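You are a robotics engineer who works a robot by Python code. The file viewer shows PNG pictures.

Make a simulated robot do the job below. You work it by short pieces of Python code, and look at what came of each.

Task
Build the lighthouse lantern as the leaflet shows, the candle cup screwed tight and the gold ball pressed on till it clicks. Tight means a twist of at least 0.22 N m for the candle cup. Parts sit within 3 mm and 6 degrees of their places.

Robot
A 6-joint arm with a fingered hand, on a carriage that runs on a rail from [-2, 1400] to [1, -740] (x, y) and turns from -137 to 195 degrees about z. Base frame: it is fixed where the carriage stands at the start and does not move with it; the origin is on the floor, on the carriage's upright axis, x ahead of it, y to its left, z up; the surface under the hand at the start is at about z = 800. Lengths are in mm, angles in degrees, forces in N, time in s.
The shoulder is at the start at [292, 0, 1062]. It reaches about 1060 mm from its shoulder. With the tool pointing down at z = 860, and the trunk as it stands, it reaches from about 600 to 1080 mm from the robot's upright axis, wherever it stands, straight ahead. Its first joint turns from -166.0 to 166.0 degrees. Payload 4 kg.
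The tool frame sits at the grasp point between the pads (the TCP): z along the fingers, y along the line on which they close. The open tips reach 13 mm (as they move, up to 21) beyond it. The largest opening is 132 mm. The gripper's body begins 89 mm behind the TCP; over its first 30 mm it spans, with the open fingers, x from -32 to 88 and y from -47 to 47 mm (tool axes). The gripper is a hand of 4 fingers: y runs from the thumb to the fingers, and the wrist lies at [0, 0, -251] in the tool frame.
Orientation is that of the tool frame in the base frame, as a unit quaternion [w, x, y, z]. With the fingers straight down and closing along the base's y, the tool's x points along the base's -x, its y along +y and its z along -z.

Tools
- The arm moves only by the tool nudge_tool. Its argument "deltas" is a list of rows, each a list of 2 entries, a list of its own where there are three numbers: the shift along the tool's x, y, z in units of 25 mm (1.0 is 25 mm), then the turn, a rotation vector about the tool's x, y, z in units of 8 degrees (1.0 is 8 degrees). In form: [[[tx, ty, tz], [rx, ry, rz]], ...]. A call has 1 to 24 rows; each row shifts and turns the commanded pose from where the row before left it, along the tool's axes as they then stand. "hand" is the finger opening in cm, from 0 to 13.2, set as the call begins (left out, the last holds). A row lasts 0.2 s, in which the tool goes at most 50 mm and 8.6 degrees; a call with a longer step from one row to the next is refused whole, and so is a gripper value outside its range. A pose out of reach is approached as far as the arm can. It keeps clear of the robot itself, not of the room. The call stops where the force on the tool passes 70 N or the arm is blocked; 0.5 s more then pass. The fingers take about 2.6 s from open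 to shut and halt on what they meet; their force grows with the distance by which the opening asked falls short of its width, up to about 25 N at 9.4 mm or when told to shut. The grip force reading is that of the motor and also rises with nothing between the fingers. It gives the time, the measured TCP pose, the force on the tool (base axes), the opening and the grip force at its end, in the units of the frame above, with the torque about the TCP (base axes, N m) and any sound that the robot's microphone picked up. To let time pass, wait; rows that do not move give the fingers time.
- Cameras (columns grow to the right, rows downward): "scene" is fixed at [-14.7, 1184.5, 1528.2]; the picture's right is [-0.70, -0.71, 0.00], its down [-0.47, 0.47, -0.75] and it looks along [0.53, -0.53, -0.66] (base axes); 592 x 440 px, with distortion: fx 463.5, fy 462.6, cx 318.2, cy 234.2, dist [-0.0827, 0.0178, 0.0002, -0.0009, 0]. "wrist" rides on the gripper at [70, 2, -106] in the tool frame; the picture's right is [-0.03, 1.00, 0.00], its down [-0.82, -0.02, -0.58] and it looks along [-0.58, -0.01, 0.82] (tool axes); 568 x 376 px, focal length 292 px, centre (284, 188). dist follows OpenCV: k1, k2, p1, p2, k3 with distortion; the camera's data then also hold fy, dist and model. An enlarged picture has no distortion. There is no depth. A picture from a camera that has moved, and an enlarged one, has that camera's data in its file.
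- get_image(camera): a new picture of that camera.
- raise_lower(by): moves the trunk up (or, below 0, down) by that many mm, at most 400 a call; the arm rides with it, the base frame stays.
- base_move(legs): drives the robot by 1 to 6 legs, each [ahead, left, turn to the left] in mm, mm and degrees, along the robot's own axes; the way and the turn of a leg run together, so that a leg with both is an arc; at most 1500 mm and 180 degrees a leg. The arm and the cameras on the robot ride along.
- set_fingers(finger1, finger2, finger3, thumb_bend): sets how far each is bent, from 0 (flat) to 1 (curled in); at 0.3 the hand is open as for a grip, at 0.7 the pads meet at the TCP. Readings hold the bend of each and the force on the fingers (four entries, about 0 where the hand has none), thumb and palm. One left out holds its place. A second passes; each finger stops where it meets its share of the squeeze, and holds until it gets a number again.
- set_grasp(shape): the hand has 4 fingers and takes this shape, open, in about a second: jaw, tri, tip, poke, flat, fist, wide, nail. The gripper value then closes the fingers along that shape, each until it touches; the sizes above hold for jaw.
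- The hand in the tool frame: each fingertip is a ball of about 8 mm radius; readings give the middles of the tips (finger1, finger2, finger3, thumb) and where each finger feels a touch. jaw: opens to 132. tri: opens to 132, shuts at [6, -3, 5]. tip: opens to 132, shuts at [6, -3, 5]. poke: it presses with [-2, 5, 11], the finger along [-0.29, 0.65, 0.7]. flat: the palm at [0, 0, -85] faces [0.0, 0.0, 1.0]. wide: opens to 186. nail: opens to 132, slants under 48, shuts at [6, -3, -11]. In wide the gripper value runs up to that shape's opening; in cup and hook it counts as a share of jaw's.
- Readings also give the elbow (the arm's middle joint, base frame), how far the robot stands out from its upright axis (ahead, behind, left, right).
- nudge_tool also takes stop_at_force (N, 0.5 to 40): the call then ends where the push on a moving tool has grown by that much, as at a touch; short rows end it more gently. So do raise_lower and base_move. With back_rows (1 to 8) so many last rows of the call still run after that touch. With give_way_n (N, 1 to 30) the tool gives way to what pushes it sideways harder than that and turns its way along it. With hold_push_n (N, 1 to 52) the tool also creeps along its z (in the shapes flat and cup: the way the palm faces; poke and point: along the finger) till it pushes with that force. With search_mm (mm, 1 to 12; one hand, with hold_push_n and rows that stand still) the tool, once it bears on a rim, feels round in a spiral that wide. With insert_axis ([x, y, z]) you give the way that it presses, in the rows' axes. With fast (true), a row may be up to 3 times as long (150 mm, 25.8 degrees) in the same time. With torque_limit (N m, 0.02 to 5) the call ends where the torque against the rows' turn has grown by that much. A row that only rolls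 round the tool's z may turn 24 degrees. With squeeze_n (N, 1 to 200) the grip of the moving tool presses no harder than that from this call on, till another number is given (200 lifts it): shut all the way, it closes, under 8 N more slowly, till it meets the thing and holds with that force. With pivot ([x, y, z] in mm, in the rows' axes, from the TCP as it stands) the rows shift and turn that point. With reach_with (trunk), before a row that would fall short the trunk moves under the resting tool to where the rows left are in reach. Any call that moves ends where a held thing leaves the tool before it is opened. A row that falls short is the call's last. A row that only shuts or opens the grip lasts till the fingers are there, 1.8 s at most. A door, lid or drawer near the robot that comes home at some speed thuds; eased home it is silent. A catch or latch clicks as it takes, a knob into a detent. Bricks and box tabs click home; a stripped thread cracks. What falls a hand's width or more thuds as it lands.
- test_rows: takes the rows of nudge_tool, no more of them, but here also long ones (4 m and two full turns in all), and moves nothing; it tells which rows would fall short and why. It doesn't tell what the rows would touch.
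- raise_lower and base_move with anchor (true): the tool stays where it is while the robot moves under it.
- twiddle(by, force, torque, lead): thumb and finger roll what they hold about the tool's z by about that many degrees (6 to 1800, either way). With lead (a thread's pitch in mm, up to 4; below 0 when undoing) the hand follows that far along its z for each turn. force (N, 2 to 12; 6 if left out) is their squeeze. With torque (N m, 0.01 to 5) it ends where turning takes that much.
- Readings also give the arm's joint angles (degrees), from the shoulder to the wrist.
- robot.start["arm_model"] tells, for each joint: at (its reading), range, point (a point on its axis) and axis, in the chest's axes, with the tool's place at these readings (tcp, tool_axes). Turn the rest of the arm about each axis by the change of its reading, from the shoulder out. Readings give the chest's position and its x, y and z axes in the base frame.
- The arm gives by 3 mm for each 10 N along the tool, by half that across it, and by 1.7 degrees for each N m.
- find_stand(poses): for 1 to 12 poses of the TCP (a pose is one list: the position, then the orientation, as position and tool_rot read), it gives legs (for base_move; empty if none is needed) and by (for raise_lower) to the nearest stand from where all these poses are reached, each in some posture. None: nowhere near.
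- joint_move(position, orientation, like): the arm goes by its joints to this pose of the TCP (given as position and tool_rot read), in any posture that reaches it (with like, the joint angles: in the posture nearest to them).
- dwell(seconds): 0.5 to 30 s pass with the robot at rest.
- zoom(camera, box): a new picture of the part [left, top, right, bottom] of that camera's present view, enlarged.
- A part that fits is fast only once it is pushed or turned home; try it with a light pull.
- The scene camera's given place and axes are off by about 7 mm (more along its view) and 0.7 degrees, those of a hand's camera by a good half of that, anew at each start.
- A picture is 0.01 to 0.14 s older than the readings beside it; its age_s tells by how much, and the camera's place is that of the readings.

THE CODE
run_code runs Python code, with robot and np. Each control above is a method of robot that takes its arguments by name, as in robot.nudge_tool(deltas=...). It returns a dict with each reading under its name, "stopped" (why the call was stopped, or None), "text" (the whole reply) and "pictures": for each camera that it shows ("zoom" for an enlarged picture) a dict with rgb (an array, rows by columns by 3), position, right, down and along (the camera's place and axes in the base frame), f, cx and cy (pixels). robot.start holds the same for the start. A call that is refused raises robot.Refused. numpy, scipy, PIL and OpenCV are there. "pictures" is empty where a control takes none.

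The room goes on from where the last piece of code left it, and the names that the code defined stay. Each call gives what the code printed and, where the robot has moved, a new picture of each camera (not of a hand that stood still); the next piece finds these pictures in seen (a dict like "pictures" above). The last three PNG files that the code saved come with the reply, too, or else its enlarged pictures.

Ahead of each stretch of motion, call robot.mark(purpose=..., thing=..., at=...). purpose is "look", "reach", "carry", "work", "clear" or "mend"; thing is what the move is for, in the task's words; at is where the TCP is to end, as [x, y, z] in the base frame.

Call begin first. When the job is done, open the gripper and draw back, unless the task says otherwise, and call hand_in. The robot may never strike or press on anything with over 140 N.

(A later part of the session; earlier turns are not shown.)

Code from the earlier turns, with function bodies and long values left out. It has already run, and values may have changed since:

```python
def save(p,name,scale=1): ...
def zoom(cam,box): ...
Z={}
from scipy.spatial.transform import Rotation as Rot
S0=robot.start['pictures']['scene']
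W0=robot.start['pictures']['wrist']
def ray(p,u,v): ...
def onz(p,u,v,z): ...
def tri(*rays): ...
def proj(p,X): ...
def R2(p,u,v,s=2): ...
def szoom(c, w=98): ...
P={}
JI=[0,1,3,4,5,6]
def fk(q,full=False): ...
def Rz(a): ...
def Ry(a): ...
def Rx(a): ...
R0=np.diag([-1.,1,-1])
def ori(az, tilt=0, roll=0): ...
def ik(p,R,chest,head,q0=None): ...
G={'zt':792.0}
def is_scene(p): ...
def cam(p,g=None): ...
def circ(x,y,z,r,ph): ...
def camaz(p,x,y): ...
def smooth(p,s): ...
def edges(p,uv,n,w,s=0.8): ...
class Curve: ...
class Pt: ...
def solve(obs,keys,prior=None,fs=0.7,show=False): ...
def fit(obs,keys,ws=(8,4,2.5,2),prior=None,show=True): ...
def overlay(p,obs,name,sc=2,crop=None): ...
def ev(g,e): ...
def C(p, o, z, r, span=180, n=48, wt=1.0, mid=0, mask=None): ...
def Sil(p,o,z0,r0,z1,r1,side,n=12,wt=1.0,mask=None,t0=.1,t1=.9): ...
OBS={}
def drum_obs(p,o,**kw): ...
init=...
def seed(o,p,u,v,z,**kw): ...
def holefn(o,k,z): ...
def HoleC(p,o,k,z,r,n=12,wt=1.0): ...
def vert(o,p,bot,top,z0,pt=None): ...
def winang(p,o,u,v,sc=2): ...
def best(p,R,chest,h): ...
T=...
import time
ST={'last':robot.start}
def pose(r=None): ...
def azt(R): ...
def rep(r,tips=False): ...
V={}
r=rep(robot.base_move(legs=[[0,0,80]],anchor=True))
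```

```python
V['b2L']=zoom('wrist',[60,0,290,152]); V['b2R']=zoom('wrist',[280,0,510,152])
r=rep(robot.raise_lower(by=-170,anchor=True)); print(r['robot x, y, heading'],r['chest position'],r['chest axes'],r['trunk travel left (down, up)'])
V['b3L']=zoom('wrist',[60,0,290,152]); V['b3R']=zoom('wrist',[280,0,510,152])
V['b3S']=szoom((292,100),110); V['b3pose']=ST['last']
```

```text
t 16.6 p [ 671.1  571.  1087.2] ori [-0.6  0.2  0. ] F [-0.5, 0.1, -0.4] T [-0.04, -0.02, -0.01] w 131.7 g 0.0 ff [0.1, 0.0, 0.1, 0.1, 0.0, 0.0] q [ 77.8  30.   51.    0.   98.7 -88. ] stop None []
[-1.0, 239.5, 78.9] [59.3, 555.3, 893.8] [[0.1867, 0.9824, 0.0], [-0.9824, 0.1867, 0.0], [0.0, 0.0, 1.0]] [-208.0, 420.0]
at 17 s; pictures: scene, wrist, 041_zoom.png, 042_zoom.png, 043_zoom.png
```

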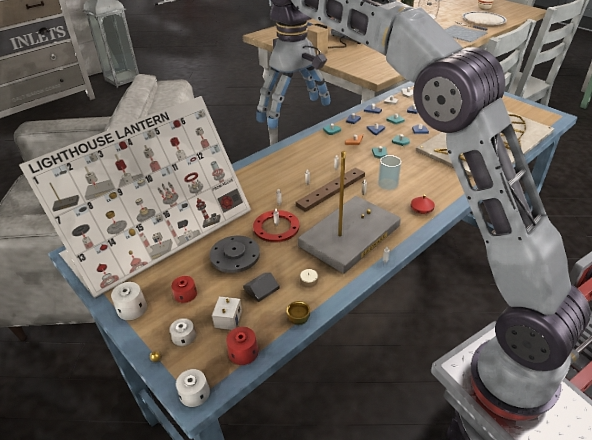

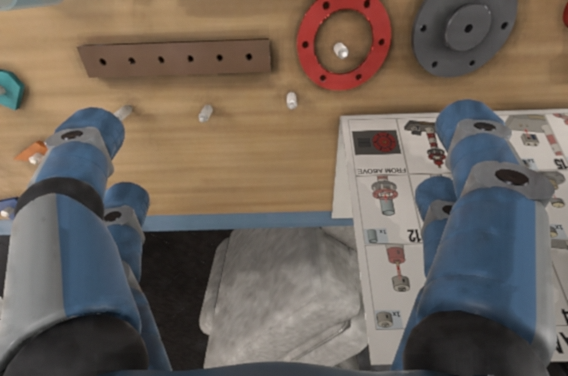

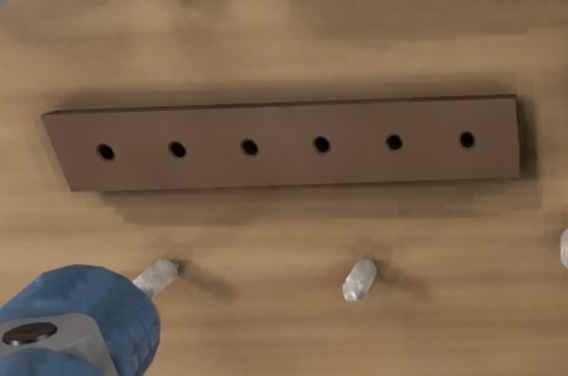

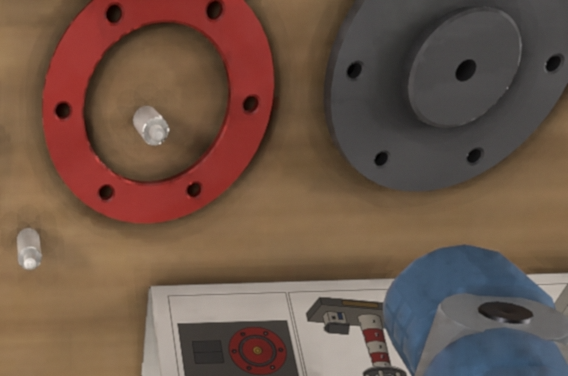

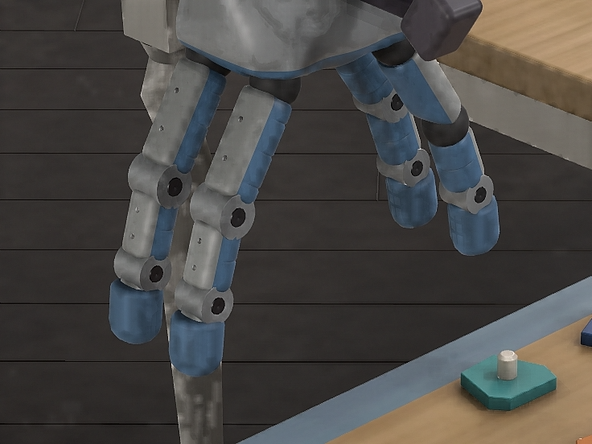

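```python
def nofing(uv): return np.ones(len(uv),bool)
G.update(rackh=12.,rkr=3.3)
for k,uv in enumerate([(141,815),(261,744),(376,677),(488,611),(597,547),(701,485)]):
    seed(f'k{k}',P['G'],*uv,11)
def rack_obs(p,wt=1.): return [C(p,f'k{k}','zt+rackh-1','rkr',n=12,wt=wt) for k in range(6)]
OBS['rack']=rack_obs(P['G'])
RK=[f'k{k}{c}' for k in range(6) for c in 'xy']
fit(OBS['rack'],RK+['rkr'],ws=(3,2))
def holes_obs(p,o,ks=range(6),wt=1.): return [HoleC(p,o,k,f'zt+{o}h-1','rkr',wt=wt) for k in ks]
OBS['gal']=holes_obs(P['D'],'gal')+OBS['gal'][7:]+[C(P['D'],'gal','zt+galh+galbh','rhole',n=16)]
OBS['ring']=holes_obs(P['D'],'ring',[0,1,2,4,5])+OBS['ring'][5:]+holes_obs(P['J'],'ring',[0,1,2,4,5])
GK=['galx','galy','gala','Rh','galbh','galh','galr','galbr','ringx','ringy','ringa','ringh','ringr','ringri']
fit(OBS['gal']+OBS['ring'],GK,ws=(2,2))
# coarse points first
def kfn(k): return lambda g:np.array([g[f'k{k}x'],g[f'k{k}y'],g['zt']+g['rackh']-1])
co=[Pt(Z['w1'],kfn(k),uv) for k,uv in enumerate([(659,212),(551,214),(442,216),(333,219),(225,221),(117,224)])]
co+=[Pt(V['b3L'],kfn(k),uv,sc=1) for k,uv in enumerate([(467,139.5),(394,142.5),(321.5,145),(249.5,147),(177.5,149.5),(106,152)])]
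co+=[Pt(V['b1R'],holefn('ring',k,'zt+ringh-1'),uv) for k,uv in enumerate([(387,55),(189,60),(89,249),(176,411),(350,408),(460,241)])]
co+=[Pt(V['b1R'],holefn('gal',k,'zt+galh-1'),uv) for k,uv in zip([2,3,4,5],[(664,177),(718,350),(902,346),(1056,167)])]
def tipobs(p,r,uvs,wt=.5,sc=2):
    t,R=pose(r); return [Pt(p,(lambda X:(lambda g:X))(t+R@np.array(r['fingertips'][i])),uv,wt,sc) for i,uv in uvs.items()]
TIPS=tipobs(V['b1S'],V['b1pose'],{0:(376,735),1:(253,671),2:(806,434),3:(930,489)})+tipobs(Z['s9'],robot.start,{0:(274,218),1:(196,187),2:(461,76),3:(536,102)})
CK=['srx','sry','srz','stx','sty','stz','wrx','wry','wrz','wtx','wty','wtz']
PRI={k:(0,{'sr':.6,'st':7,'wr':.4,'wt':4}[k[:2]]/0.7) for k in CK}
DK=['boss','rhole']+[o+k for o in init for k in('x','y','h','rt','rb')]
static=lambda: sum([OBS[k] for k in ('W1','R2','W3','R4','W5','gal','ring','rack')],[])
s=solve(static()+co+TIPS,CK+['zt','rackh']+RK+GK+DK,PRI,show=True)
for o in co+TIPS: print(o.res(G,cam(o.p)),end=' ')
```

```text
k0x=680.54(0.17) k0y=532.92(0.17) k1x=680.46(0.18) k1y=496.91(0.18) k2x=680.35(0.18) k2y=460.93(0.19) k3x=680.21(0.19) k3y=424.87(0.20) k4x=680.08(0.19) k4y=388.93(0.21) k5x=680.03(0.20) k5y=353.08(0.21) rkr=3.42(0.05) | med res 0.19
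galx=660.32(0.09) galy=782.32(0.06) gala=150.01(0.08) Rh=46.23(0.05) galbh=10.21(0.12) galh=10.09(0.10) galr=56.49(0.05) galbr=24.52(0.11) ringx=668.77(0.09) ringy=649.68(0.08) ringa=150.02(0.08) ringh=7.89(0.10) ringr=56.03(0.05) ringri=36.72(0.09) | med res 0.26
srx=0.31(0.05) sry=-0.21(0.09) srz=-0.31(0.08) stx=6.97(2.03) sty=-2.98(1.30) stz=2.92(3.33) wrx=-0.17(0.42) wry=-0.99(0.20) wrz=-0.86(0.11) wtx=2.82(2.70) wty=4.60(2.78) wtz=12.65(3.00) zt=789.95(2.28) rackh=14.90(0.52) k0x=689.29(2.51) k0y=521.68(2.35) k1x=689.60(2.50) k1y=485.29(2.39) k2x=689.82(2.50) k2y=448.90(2.44) k3x=690.00(2.49) k3y=412.46(2.46) k4x=690.18(2.50) k4y=376.09(2.53) k5x=690.49(2.49) k5y=339.74(2.60) galx=668.42(2.66) galy=771.88(2.14) gala=150.47(0.13) Rh=46.73(0.15) galbh=10.24(0.13) galh=10.42(0.11) galr=57.02(0.18) galbr=24.79(0.13) ringx=678.81(2.62) ringy=637.44(2.28) ringa=150.46(0.14) ringh=7.79(0.11) ringr=56.73(0.17) ringri=37.16(0.14) boss=5.07(0.06) rhole=4.58(0.03) W1x=688.69(2.81) W1y=1022.52(2.09) W1h=50.36(0.21) W1rt=28.31(0.10) W1rb=30.38(0.12) R4x=645.45(2.70) R4y=920.16(2.05) R4h=31.75(0.20) R4rt=23.40(0.08) R4rb=24.45(0.14) W5x=553.87(2.66) W5y=982.10(2.00) W5h=26.50(0.21) W5rt=22.23(0.08) W5rb=23.24(0.13) W3x=434.89(2.65) W3y=1036.04(1.95) W3h=37.52(0.23) W3rt=24.86(0.08) W3rb=26.42(0.12) R2x=443.22(2.55) R2y=920.94(1.98) R2h=43.62(0.22) R2rt=26.47(0.09) R2rb=28.27(0.12) | med res 0.17
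[ 5.6 -1.1] [ 3.1 -0.5] [1.4 0. ] [ 0.1 -0.1] [-1.1  0.3] [-2.   0.4] [-0.6 -0.2] [-0.6 -0.2] [-0.5 -0. ] [-0.5  0.6] [0.3 0.7] [1.3 1. ] [ 3.5 -5.2] [ 0.3 -4.2] [-0.1 -1.6] [ 1.1 -0.2] [ 3.6 -0.9] [ 5.3 -3.2] [-5.7  5.9] [-3.8  6.4] [-2.   5.9] [-1.   4.8] [-0.5 -2.3] [ 0.5 -0.9] [0.1 0.5] [-0.9  0. ] [-0.2 -0.1] [1.2 0.8] [0.6 1. ] [-0.   0.9]
at 17 s; pictures: none, as the robot has not moved
```

```python
G['galt']=10.; G['galh']=15.
p=P['D']
X=onz(cam(p),342/2,451/2,G['zt']+25); G['galx'],G['galy']=X[:2]
OBS['gal']=holes_obs(p,'gal')+[C(p,'gal','zt+galh','galr',n=72),C(p,'gal','zt+galh-galt','galr',span=70,n=36),C(p,'gal','zt+galh','galbr',span=60,n=16),C(p,'gal','zt+galh+galbh','rhole',n=16)]
fit(OBS['gal'],['galx','galy','gala','galt','galbh','galr','galbr'],ws=(4,2),show=False)
GK2=GK+['galt']
s=solve(static()+co+TIPS,CK+['zt','rackh']+RK+GK2+DK,PRI,show=True)
for o in co+TIPS: print(o.res(G,cam(o.p)),end=' ')
```

```text
srx=0.32(0.05) sry=0.05(0.07) srz=-0.04(0.06) stx=0.84(1.52) sty=-3.77(1.17) stz=6.48(3.02) wrx=-0.05(0.35) wry=0.30(0.12) wrz=-0.32(0.07) wtx=-2.50(2.10) wty=5.36(2.32) wtz=3.27(2.41) zt=796.45(1.71) rackh=14.07(0.41) k0x=684.71(2.01) k0y=525.94(1.90) k1x=684.79(2.01) k1y=489.88(1.91) k2x=684.86(2.01) k2y=453.82(1.93) k3x=684.88(2.01) k3y=417.69(1.95) k4x=684.92(2.02) k4y=381.65(1.97) k5x=685.07(2.02) k5y=345.67(1.99) galx=659.66(2.08) galy=777.40(1.83) gala=150.08(0.11) Rh=46.06(0.11) galbh=10.05(0.12) galh=16.26(0.26) galr=55.99(0.14) galbr=24.33(0.12) ringx=674.40(2.07) ringy=641.22(1.88) ringa=150.10(0.10) ringh=7.94(0.10) ringr=56.03(0.13) ringri=36.74(0.12) galt=9.99(0.10) boss=5.02(0.06) rhole=4.53(0.03) W1x=686.97(2.12) W1y=1021.82(1.87) W1h=49.81(0.18) W1rt=28.01(0.08) W1rb=30.05(0.11) R4x=643.50(2.08) R4y=920.86(1.81) R4h=31.40(0.19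) R4rt=23.15(0.07) R4rb=24.19(0.13) W5x=553.30(2.07) W5y=982.74(1.80) W5h=26.20(0.20) W5rt=21.99(0.06) W5rb=22.98(0.12) W3x=435.93(2.10) W3y=1036.87(1.78) W3h=37.10(0.21) W3rt=24.59(0.07) W3rb=26.13(0.10) R2x=443.42(2.04) R2y=922.99(1.77) R2h=43.13(0.20) R2rt=26.18(0.07) R2rb=27.96(0.10) | med res 0.14
[ 0.3 -0.1] [-0.1  0.1] [0.  0.2] [ 0.2 -0.2] [ 0.2 -0. ] [ 0.3 -0.2] [-0.4  0.8] [0.  0.2] [0.2 0. ] [-0.1  0.3] [0.1 0. ] [0.1 0. ] [0.3 0. ] [-0.  -0.2] [-0.3 -0.3] [-0.8 -0.2] [-0.6 -0.4] [ 0.  -0.3] [ 0.4 -0.4] [0.2 0.2] [-0.2  0.3] [-0.1  0.4] [-0.  -1.6] [ 0.6 -0.3] [-0.   0.5] [-0.7 -0. ] [-0.3 -0.3] [1.  0.6] [0.1 0.6] [-0.4  0.4]
at 17 s; pictures: none, as the robot has not moved
```

```python
from scipy.spatial.transform import Slerp
def rows_from(poses,start=None):
    p0,Ra=start or pose(); rows=[]
    for p,R in poses:
        rows.append([(Ra.T@(np.array(p)-p0)/25).tolist(),(np.degrees(Rot.from_matrix(Ra.T@R).as_rotvec())/8).tolist()]); p0,Ra=np.array(p),R
    return rows
def plan(wps,v=42,w=7.8,blend=35,start=None,ease=True,vend=None):
    # wps: list of (p,R or None); rounded corners, eased ends
    p0,Ra=start or pose(); ps=[p0];Rs=[Ra]
    for p,R in wps: ps.append(np.array(p,float));Rs.append(Rs[-1] if R is None else R)
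    D=[];Q=[];seglen=[]
    for i in range(len(wps)):
        dl=np.linalg.norm(ps[i+1]-ps[i]); rv=Rot.from_matrix(Rs[i].T@Rs[i+1]).as_rotvec(); da=np.degrees(np.linalg.norm(rv))
        seglen.append((max(dl/v,da/w,1e-3),dl,rv))
    T=np.r_[0,np.cumsum([s[0] for s in seglen])]
    def raw(t):
        i=int(np.clip(np.searchsorted(T,t)-1,0,len(wps)-1)); a=(t-T[i])/(T[i+1]-T[i])
        return ps[i]+a*(ps[i+1]-ps[i]),Rs[i]@Rot.from_rotvec(a*seglen[i][2]).as_matrix()
    def at(t):
        p,R=raw(t)
        for i in range(1,len(wps)):
            b=min(blend/v,.5*seglen[i-1][0],.5*seglen[i][0])
            if abs(t-T[i])<b:
                a=(t-T[i]+b)/(2*b); A=raw(T[i]-b)[0];B=raw(T[i]+b)[0]; p=(1-a)**2*A+2*a*(1-a)*ps[i]+a*a*B
        return p,R
    L=T[-1]; n=max(1,int(np.ceil(L)))
    while True:
        sp=np.ones(n)
        if ease and n>=3: sp[0]=.5; sp[-1]=.35
        if ease and n>=5: sp[-2]=.7
        if L/sp.sum()<=1.0001: break
        n+=1
    ts=np.cumsum(sp)/sp.sum()*L
    return [at(t) for t in ts]
def run(poses,hand=None,start=None,check=True,quiet=False,tail=0,**kw):
    rows=rows_from(poses,start)+[[[0,0,0],[0,0,0]]]*tail
    if check and len(rows)<=24:
        t=robot.test_rows(deltas=rows)['text']
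        if 'short' in t and 'no row' not in t.lower(): print('TEST:',t)
    k=int(np.ceil(len(rows)/24)); m=int(np.ceil(len(rows)/k))
    for i in range(0,len(rows),m):
        a=dict(deltas=rows[i:i+m],**kw)
        if hand is not None and i==0: a['hand']=hand/10
        r=robot.nudge_tool(**a); ST['last']=r
        if r['stopped']: break
    return r if quiet else rep(r)
def go(wps,hand=None,v=42,w=7.8,blend=35,**kw): return run(plan(wps,v,w,blend),hand,**kw)
def XY(o,h=0): return np.array([G[o+'x'],G[o+'y'],G['zt']+h])
R=ori(30,28); tgt=XY('W1',24)-R@np.array([2,0,11.])
pl=plan([(tgt+[-20,-25,120],R),(tgt+[0,0,62],R)])
print(len(pl),robot.test_rows(deltas=rows_from(pl))['text'])
```

```text
14 every row is in reach
fingertips at the last pose, as now bent (base frame): [[636.0, 1077.0, 880.0], [663.0, 1093.0, 897.0], [737.0, 965.0, 897.0], [710.0, 949.0, 880.0]]
at 17 s; pictures: scene, wrist
```

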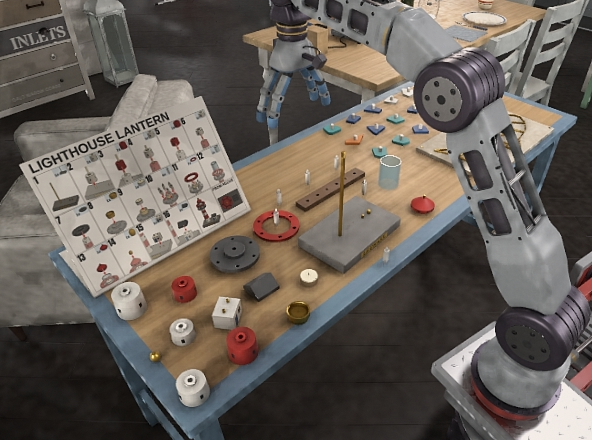

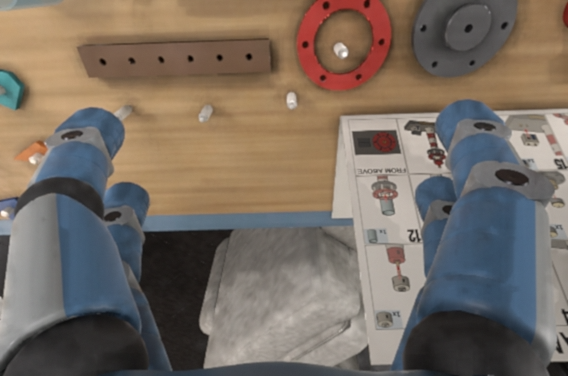

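```python
robot.mark(purpose='reach',thing='largest white drum',at=tgt.tolist())
r=run(pl,hand=78); print(pl[-1][0],r['fingertips'])
def wshot(): return robot.get_image(camera='wrist')['pictures']['wrist']
def sz_at(X,w=98):
    c=proj(cam(S0),X); return szoom(c,w)
def wz_at(X,w=200):
    p=wshot(); c=proj(cam(p),X); h=w*376/568
    l=np.clip(c[0]-w/2,0,568-w); t=np.clip(c[1]-h/2,0,376-h)
    return zoom('wrist',[l,t,l+w,t+h])
V['c1']=wshot(); V['c1z']=wz_at(XY('W1',40),260); V['c1S']=sz_at(pose()[0]-[0,0,10],110); V['c1pose']=r
o=drum_obs(V['c1z'],'W1'); overlay(V['c1z'],o,'z0.png'); 
t,R=pose(); overlay(V['c1S'],tipobs(V['c1S'],r,{i:(0,0) for i in range(4)}),'z1.png')
```

```text
t 19.8 p [ 685.3 1020.5  892.4] ori [29.9 27.9 -0.1] F [-0.9, 0.3, 0.1] T [0.0, 0.02, -0.03] w 78.7 g 0.0 ff [0.0, 0.1, 0.0, 0.0, 0.1, 0.0] q [ 41.4  38.3  71.1  -5.6  43.1 -79. ] stop None ["joints allow a turn about the tool's z of: [250.0, -90.0]"]
[ 684.  1020.1  893.1] [[18.7, 46.3, 5.5], [-18.6, 47.2, 5.7], [-18.5, -46.9, 6.2], [18.5, -46.2, 4.9]]
at 20 s; pictures: scene, wrist, z0.png, z1.png
```

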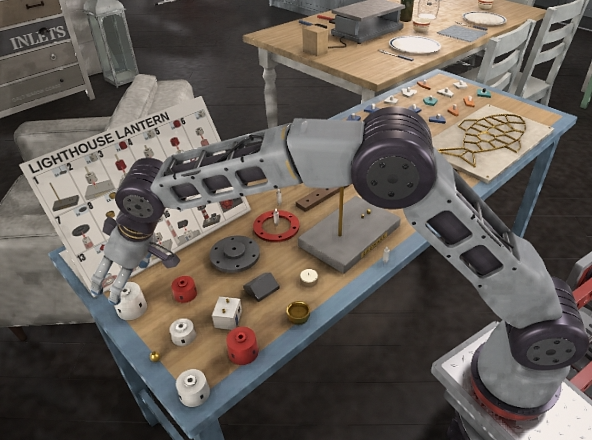

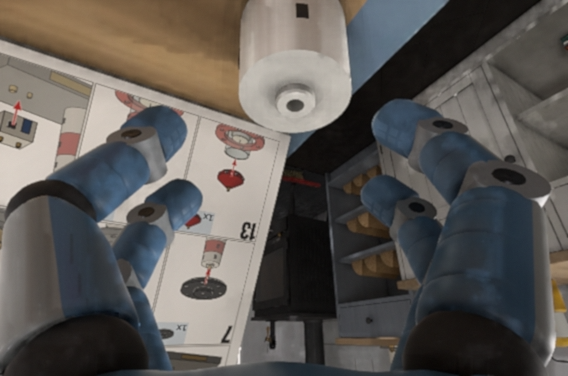

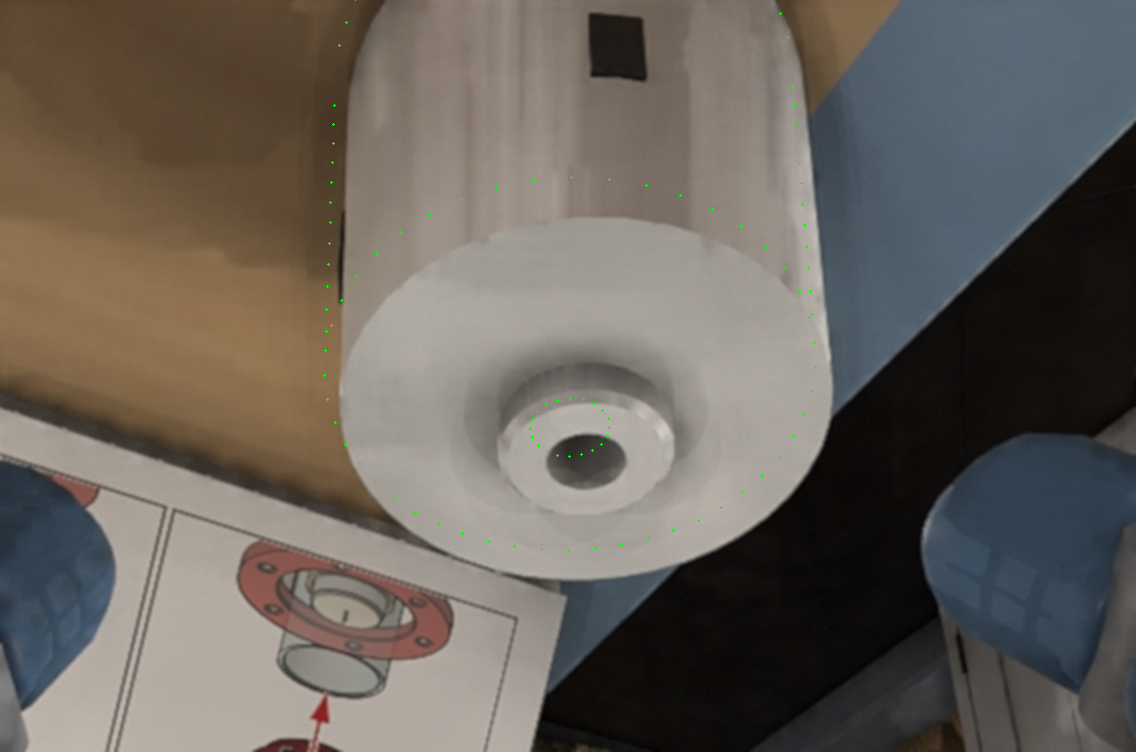

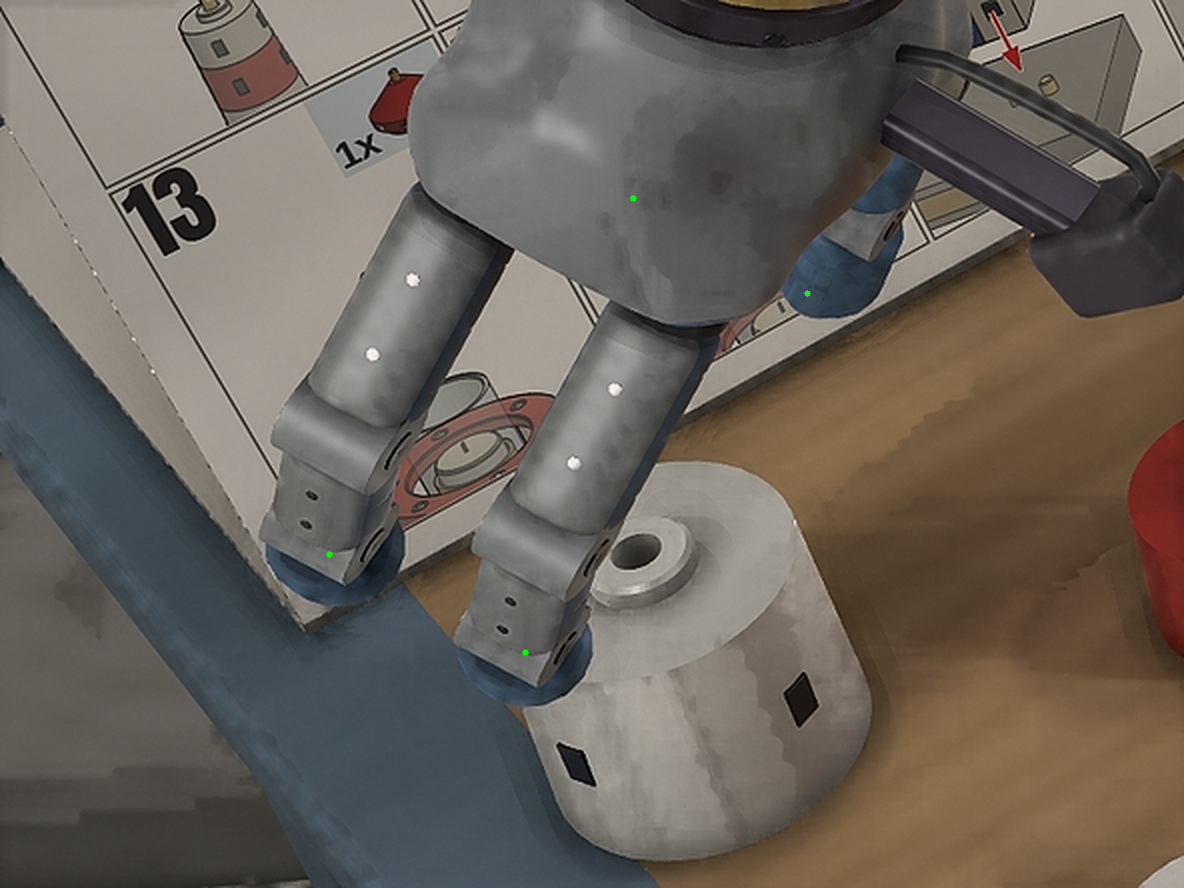

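```python
_cam0=cam
def cam(p,g=None):
    g=g or G; q=_cam0(p,g); k=p.get('pid')
    if k and k+'_0' in g:
        q['position']=q['position']+np.array([g[k+'_0'],g[k+'_1'],g[k+'_2']])
        Rr=Rot.from_rotvec(np.radians([g[k+'_3'],g[k+'_4'],g[k+'_5']])).as_matrix()
        for a in('right','down','along'): q[a]=Rr@q[a]
    return q
PK=[]
def addpose(k,*pics):
    for p in pics: p['pid']=k
    for i in range(6):
        G.setdefault(f'{k}_{i}',0.); PRI[f'{k}_{i}']=(0,(.4 if i<3 else .08)/.7)
        if f'{k}_{i}' not in PK: PK.append(f'{k}_{i}')
addpose('a0',Z['w1'],Z['w2']); addpose('b1',V['b1L'],V['b1R']); addpose('b2',V['b2L'],V['b2R']); addpose('b3',V['b3L'],V['b3R']); addpose('c1',V['c1'],V['c1z'])
PRI.update(Rh=(46,.1),galr=(56,.1),ringr=(56,.1))
def holeW1(g): return np.array([g['W1x'],g['W1y'],g['zt']+g['W1h']+g['boss']])
c1pt=[Pt(V['c1z'],holeW1,(586,461),3)]
TIPS+=tipobs(V['c1S'],V['c1pose'],{0:(527,654),1:(334,550),3:(838,272)},wt=.3)
ALLK=lambda:CK+['zt','rackh']+RK+GK2+DK+PK
s=solve(static()+co+TIPS+c1pt,ALLK(),PRI)
WO=[]
for k in('b1','b2','b3'):
    WO+=rack_obs(V[k+'L'],.7)+holes_obs(V[k+'R'],'ring',wt=.7)+holes_obs(V[k+'R'],'gal',[2,3,4,5],wt=.7)+[C(V[k+'R'],'gal','zt+galh+galbh','rhole',n=12,wt=.7),C(V[k+'R'],'ring','zt+ringh','ringr',n=36,wt=.5)]
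WO+=rack_obs(Z['w1'],.7)+holes_obs(Z['w1'],'ring',[1,2,3,4],wt=.7)
WO+=drum_obs(V['c1z'],'W1',wt=.7)
t0=time.time()
for w in(4,2):
    for o in WO:o.snap(w)
    s=solve(static()+WO+TIPS,ALLK(),PRI)
print(time.time()-t0)
def showG(keys): print(' '.join(f'{k}={G[k]:.2f}' for k in keys))
showG(CK+['zt']+GK2+DK); showG(PK)
for o in TIPS: print(o.res(G,cam(o.p))/o.wt,end=' ')
overlay(V['c1z'],WO,'z0.png'); overlay(V['b3R'],WO,'z1.png')
def tiplines(p,r):
    t,R=pose(r); return [Pt(p,(lambda X:(lambda g:X))(t+R@np.array(f)),(0,0)) for f in r['fingertips']]
overlay(V['c1'],tiplines(V['c1'],V['c1pose']),'z2.png')
```

```text
12.572359800338745
srx=0.31 sry=-0.01 srz=-0.10 stx=2.50 sty=-3.23 stz=3.48 wrx=-0.12 wry=0.35 wrz=-0.22 wtx=-0.72 wty=3.21 wtz=0.17 zt=798.61 galx=656.78 galy=779.43 gala=150.17 Rh=45.98 galbh=10.06 galh=15.84 galr=55.97 galbr=24.31 ringx=671.37 ringy=643.62 ringa=150.19 ringh=7.88 ringr=56.00 ringri=36.70 galt=9.97 boss=4.99 rhole=4.50 W1x=683.28 W1y=1023.86 W1h=49.84 W1rt=28.01 W1rb=29.98 R4x=640.07 R4y=922.92 R4h=31.38 R4rt=23.13 R4rb=24.16 W5x=549.90 W5y=984.59 W5h=26.18 W5rt=21.97 W5rb=22.96 W3x=432.58 W3y=1038.48 W3h=37.09 W3rt=24.57 W3rb=26.10 R2x=440.22 R2y=924.72 R2h=43.11 R2rt=26.15 R2rb=27.93
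a0_0=0.06 a0_1=0.19 a0_2=-0.12 a0_3=0.01 a0_4=-0.00 a0_5=0.02 b1_0=-0.05 b1_1=-0.07 b1_2=-0.06 b1_3=-0.02 b1_4=0.01 b1_5=0.02 b2_0=0.04 b2_1=0.11 b2_2=0.47 b2_3=0.05 b2_4=-0.03 b2_5=-0.05 b3_0=0.04 b3_1=-0.03 b3_2=0.41 b3_3=-0.02 b3_4=-0.02 b3_5=0.04 c1_0=0.24 c1_1=-0.10 c1_2=-1.43 c1_3=-0.01 c1_4=0.03 c1_5=-0.02
[-0.2 -3.7] [ 1.4 -0.9] [-0.3  1.2] [-1.9  0. ] [-1.  -0.4] [1.6 1.3] [-0.1  1.5] [-1.3  1.1] [ 1.3 -5.2] [ 0.4 -2.2] [-13.3   7.3]
at 20 s; pictures: z0.png, z1.png, z2.png
```

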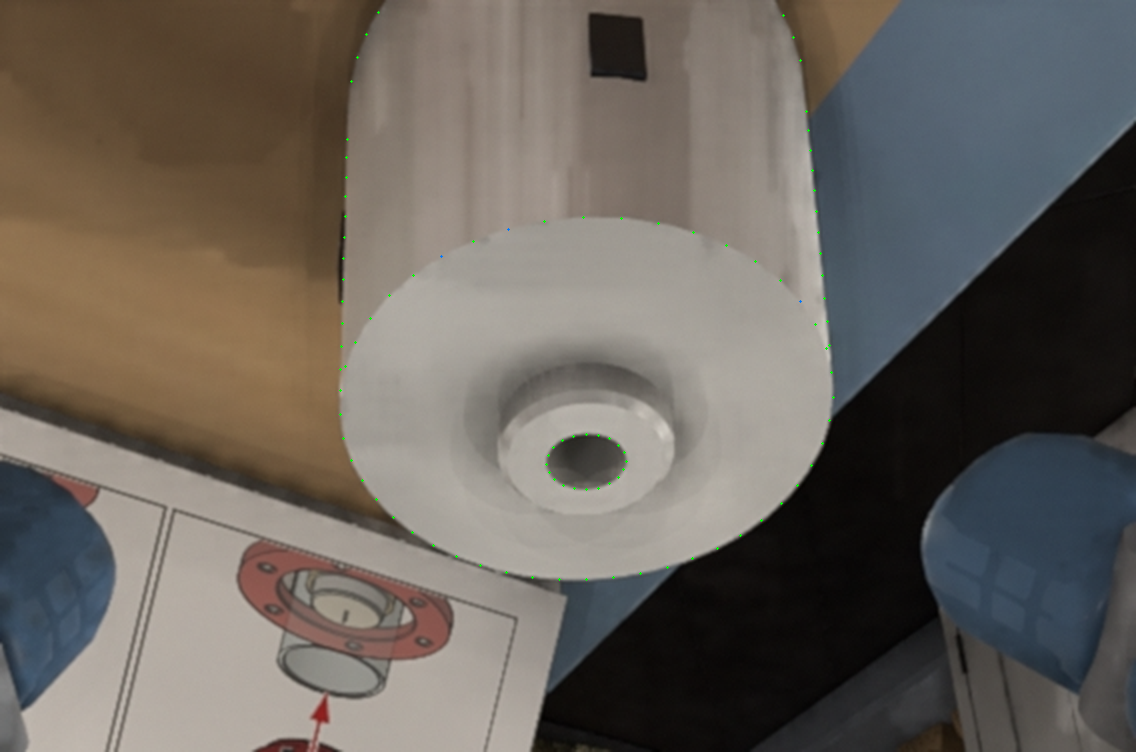

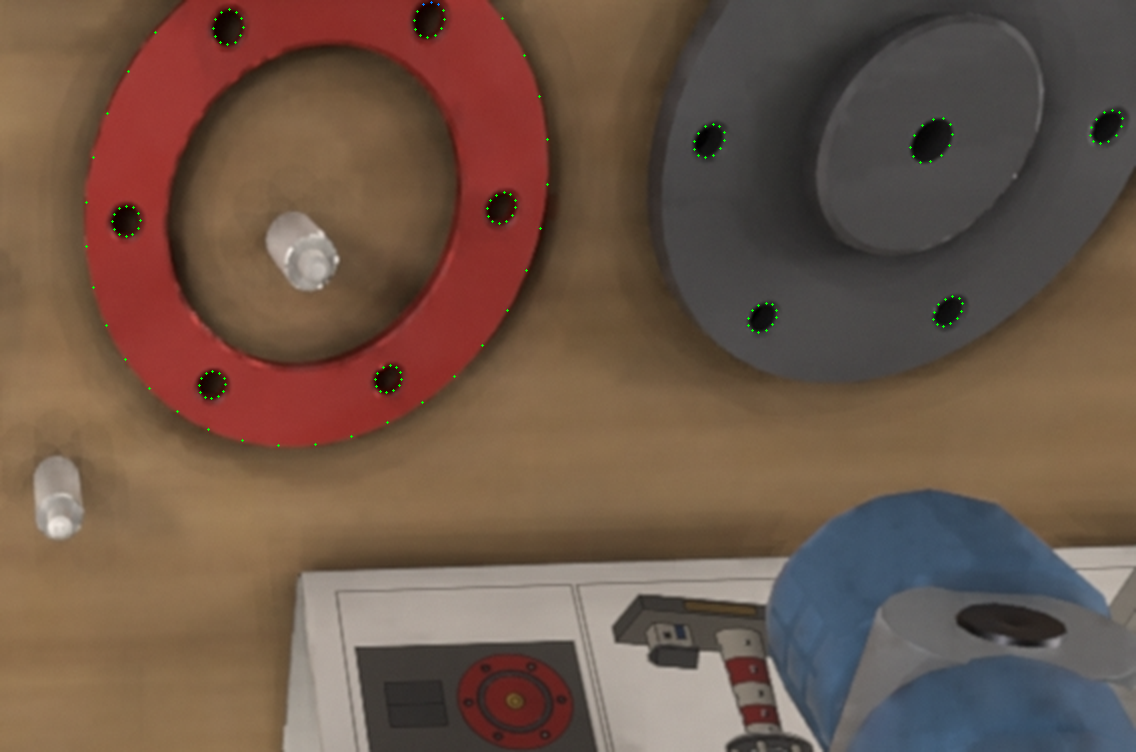

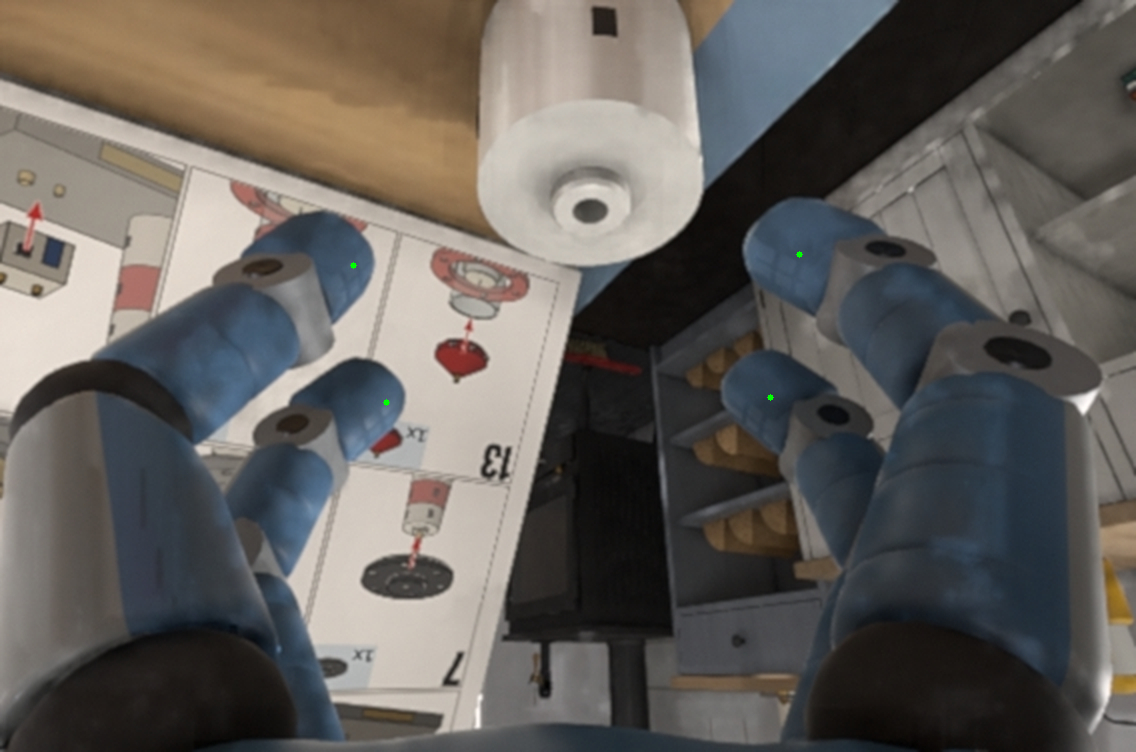

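```python
G['rtip']=8.5
def SphereC(p,Xf,r,a0,a1,n=14,wt=1.):
    def fn(g,c,t):
        X=Xf(g,c); d=X-c['position']; L=np.linalg.norm(d); d=d/L; u=c['right']-d*(c['right']@d); u/=np.linalg.norm(u); v=np.cross(d,u); rr=ev(g,r); rr=rr/np.sqrt(1-(rr/L)**2)
        t=np.radians(t); return X+rr*(np.cos(t)[:,None]*u+np.sin(t)[:,None]*v)
    return Curve(p,fn,np.linspace(a0,a1,n),wt)
def unposed(p):
    q=dict(p); q.pop('pid',None); return q
def toolpose_of(p):
    # tool pose from the picture's nominal camera pose
    Rm=np.array([p['right'],p['down'],p['along']],float).T; R=Rm@MOUNT_R.T
    return np.array(p['position'])-R@MOUNT_T,R
mts=[];mrs=[]
for p,r in[(W0,robot.start),(V['b1'],V['b1pose']),(V['b3L'],V['b3pose']),(V['c1'],V['c1pose'])]:
    t,R=pose(r); mts.append(R.T@(p['position']-t)); mrs.append(R.T@np.array([p['right'],p['down'],p['along']]).T)
print(np.array(mts).round(2).tolist())
MOUNT_T=np.mean(mts,0); MOUNT_R=Rot.from_matrix(mrs).mean().as_matrix()
def tipsil(p,r,arcs,wt=.5):
    q=unposed(p); t,R=toolpose_of(p); y=r['width']/2+8
    nom=[(18,y,5),(-18,y,5),(-18,-y,5),(18,-y,5)]
    return [SphereC(q,(lambda X:(lambda g,c:X))(t+R@np.array(nom[i])),'rtip',a0,a1,wt=wt) for i,(a0,a1) in arcs.items()]
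TS=tipsil(V['c1'],V['c1pose'],{0:(150,270),1:(150,270),2:(-90,30),3:(-90,30)})+tipsil(V['b1'],V['b1pose'],{0:(160,280),1:(160,280),2:(-100,20),3:(-100,20)})
keep=dict(G)
fit(TS,['wtx','wty','wtz','rtip'],ws=(10,6,3,2))
overlay(TS[0].p,TS,'z0.png');overlay(TS[4].p,TS,'z1.png')
```

```text
[[69.79, 0.7, -106.04], [69.09, 1.0, -105.54], [68.09, 1.22, -105.87], [71.28, 0.12, -106.79]]
wtx=2.02(0.09) wty=2.13(0.21) wtz=2.09(0.45) rtip=9.45(0.18) | med res 0.23
at 20 s; pictures: z0.png, z1.png
```

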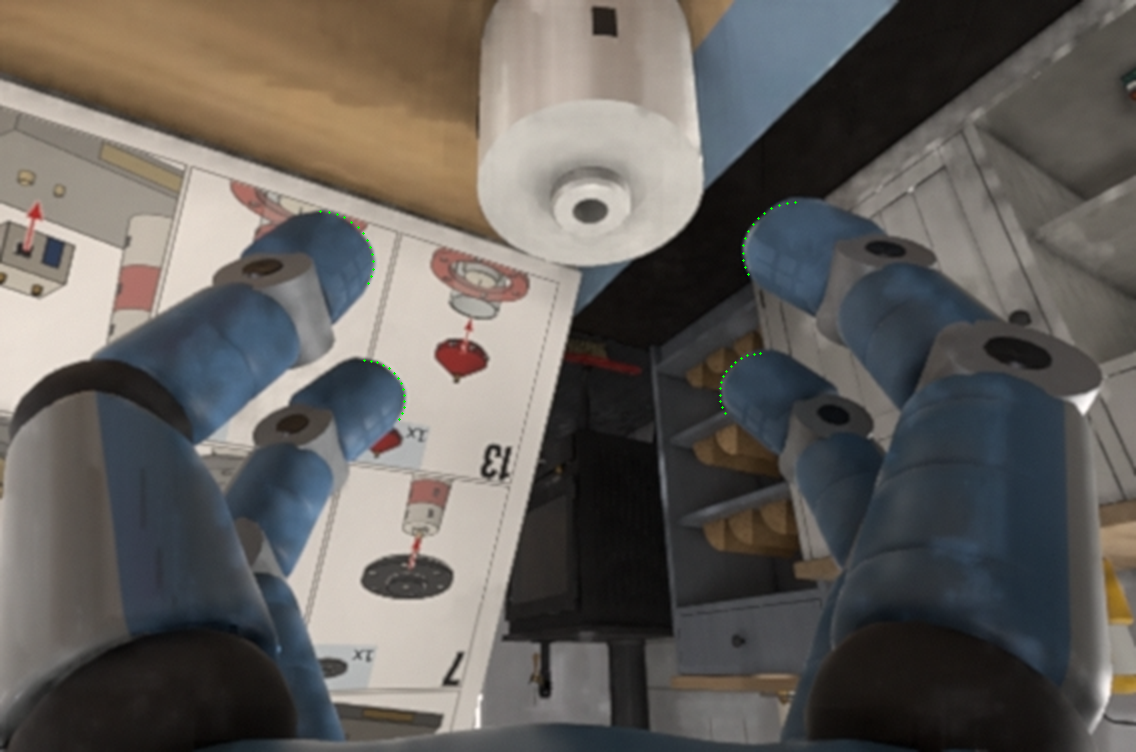

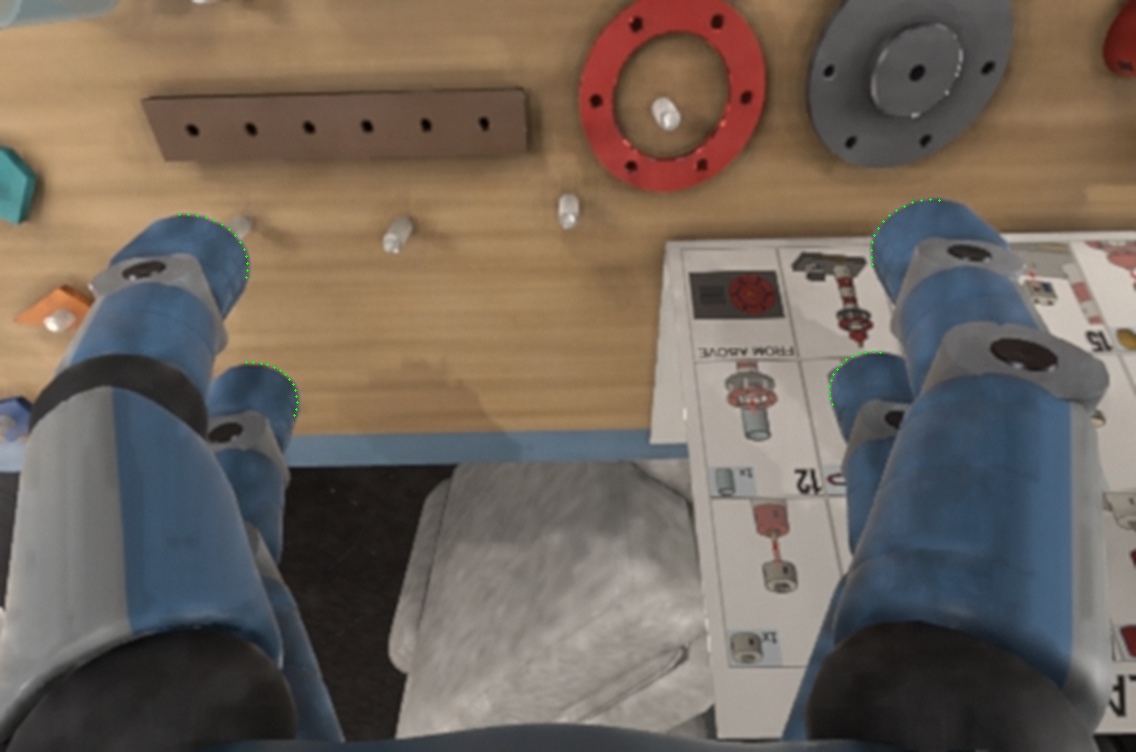

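```python
np.set_printoptions(precision=2)
MOUNT_T=np.array([70.,1.5,-106.])
for k,p,rp in[('a0',W0,robot.start['position']),('b1',V['b1'],V['b1pose']['position']),('b2',V['b2L'],[672.1,570.6,1085.5]),('b3',V['b3L'],V['b3pose']['position']),('c1',V['c1'],V['c1pose']['position'])]:
    t,R=toolpose_of(p); print(k,t,np.array(rp)-t,azt(R))
print(pl[-1][0]-pose(V['b3pose'])[0]+toolpose_of(V['b3L'])[0])
print([ (k,p['position'].tolist()) for k,p in V.items() if k in('c1','c1z')], wshot()['position'].tolist())
def fkw(r):
    p,R=fk(np.array(r['joint angles'])[JI]); A=np.array(r['chest axes']).T; return A@p+r['chest position']
for r in(robot.start,V['b1pose'],V['b3pose'],V['c1pose']): print(fkw(r),r['chest position'])
```

```text
a0 [ 668.44  338.08 1087.7 ] [-0.14  0.82  0.  ] [-0.01  0.08 -0.  ]
b1 [ 668.5   579.84 1087.26] [-0.8   0.46  0.54] [0.   0.05 0.02]
b2 [ 673.32  570.42 1086.26] [-1.22  0.18 -0.76] [-0.48  0.13 -0.05]
b3 [ 673.06  570.76 1087.11] [-1.96  0.24  0.09] [-0.56  0.26  0.03]
c1 [ 684.81 1018.52  892.64] [ 0.49  1.98 -0.24] [29.9  27.93 -0.19]
[ 685.99 1019.89  893.02]
[('c1', [587.3, 964.4, 953.5]), ('c1z', [587.3, 964.4, 953.5])] [587.3, 964.4, 953.5]
[ 667.87  339.47 1087.53] [292.5, 0.3, 1062.0]
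[ 668.3   580.2  1086.55] [292.9, 241.0, 1061.9]
[ 672.17  570.7  1088.04] [59.3, 555.3, 893.8]
[ 684.41 1019.66  892.51] [59.3, 555.3, 893.8]
at 20 s; pictures: none, as the robot has not moved
```

```python
TS=tipsil(V['c1'],V['c1pose'],{0:(150,270),1:(150,270),2:(-90,30),3:(-90,30)})+tipsil(V['b1'],V['b1pose'],{0:(160,280),1:(160,280),2:(-100,20),3:(-100,20)})
fit(TS,['wtx','wty','wtz','rtip'],ws=(4,2))
TIPS=TIPS[:10]
for k in PK:
    PRI[k]=(0,(.6 if int(k[-1])<3 else .08)/.7)
ALLK=lambda:CK+['zt','rackh','rtip']+RK+GK2+DK+PK
s=solve(static()+WO+TIPS+TS,ALLK(),PRI)
showG(CK+['zt','rtip']+GK2+DK); showG(PK)
for o in TIPS: print(o.res(G,cam(o.p))/o.wt,end=' ')
# W1 in the tool frame as the hand camera sees it
t,R=toolpose_of(V['c1']); print(t, XY('W1',24)-np.array([G['c1_0'],G['c1_1'],G['c1_2']]))
```

```text
wtx=1.29(0.09) wty=2.55(0.21) wtz=2.19(0.46) rtip=9.42(0.18) | med res 0.22
srx=0.31 sry=-0.00 srz=-0.06 stx=1.77 sty=-2.91 stz=3.66 wrx=-0.01 wry=0.30 wrz=-0.17 wtx=1.33 wty=3.16 wtz=1.27 zt=798.89 rtip=9.09 galx=656.71 galy=780.13 gala=150.11 Rh=45.92 galbh=10.06 galh=15.73 galr=55.94 galbr=24.29 ringx=671.08 ringy=644.51 ringa=150.12 ringh=7.88 ringr=55.95 ringri=36.66 galt=9.95 boss=4.99 rhole=4.49 W1x=683.31 W1y=1024.37 W1h=49.78 W1rt=27.98 W1rb=29.97 R4x=640.03 R4y=923.55 R4h=31.35 R4rt=23.11 R4rb=24.15 W5x=549.96 W5y=985.22 W5h=26.15 W5rt=21.95 W5rb=22.95 W3x=432.74 W3y=1039.13 W3h=37.06 W3rt=24.55 W3rb=26.08 R2x=440.30 R2y=925.47 R2h=43.07 R2rt=26.13 R2rb=27.91
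a0_0=-0.16 a0_1=-0.15 a0_2=0.28 a0_3=0.00 a0_4=0.01 a0_5=0.03 b1_0=-0.22 b1_1=-0.82 b1_2=0.62 b1_3=-0.05 b1_4=0.00 b1_5=0.01 b2_0=-0.04 b2_1=-0.49 b2_2=1.22 b2_3=0.00 b2_4=-0.02 b2_5=-0.06 b3_0=-0.03 b3_1=-0.73 b3_2=1.14 b3_3=-0.06 b3_4=-0.01 b3_5=0.03 c1_0=0.58 c1_1=-1.62 c1_2=-0.63 c1_3=-0.01 c1_4=-0.01 c1_5=-0.03
[ 0.88 -4.59] [ 2.42 -1.77] [0.55 0.18] [-0.98 -0.99] [-0.5  -1.06] [2.12 0.72] [0.29 0.82] [-0.91  0.43] [ 2.83 -5.46] [ 1.95 -2.47] [ 684.81 1018.52  892.64] [ 682.73 1025.99  823.52]
at 20 s; pictures: none, as the robot has not moved
```

```python
def here(): return toolpose_of(wshot())
def go(wps,hand=None,v=42,w=7.8,blend=35,start=None,**kw):
    st=start or here(); return run(plan(wps,v,w,blend,start=st),hand,start=st,**kw)
ZR=[[0,0,0],[0,0,0]]
def grip(sq,hand=0,n=1,**kw): return rep(robot.nudge_tool(deltas=[ZR]*n,hand=hand/10,squeeze_n=sq,**kw),True)
R=ori(30,28); tgt=np.array([682.7,1026.0,823.5])-R@np.array([.5,0,5.5])
robot.mark(purpose='reach',thing='largest white drum',at=tgt.tolist())
r=go([(tgt+[0,0,35],R),(tgt,R)],v=25)
print(tgt,here()[0])
V['c2']=wshot(); addpose('c2',V['c2'])
o=drum_obs(V['c2'],'W1'); overlay(V['c2'],o,'z0.png')
```

```text
t 21.0 p [ 679.5 1027.   828.3] ori [29.94 27.77  0.37] F [-0.1, -0.4, 0.0] T [0.0, 0.0, -0.03] w 78.7 g 0.0 ff [0.0, 0.0, 0.0, 0.1, 0.1, 0.0] q [ 40.9  41.3  75.6  -6.2  35.6 -77.4] stop None ["joints allow a turn about the tool's z of: [250.0, -90.0]"]
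[ 680.85 1024.93  828.59] [ 681.23 1026.94  828.45]
at 21 s; pictures: scene, wrist, z0.png
```

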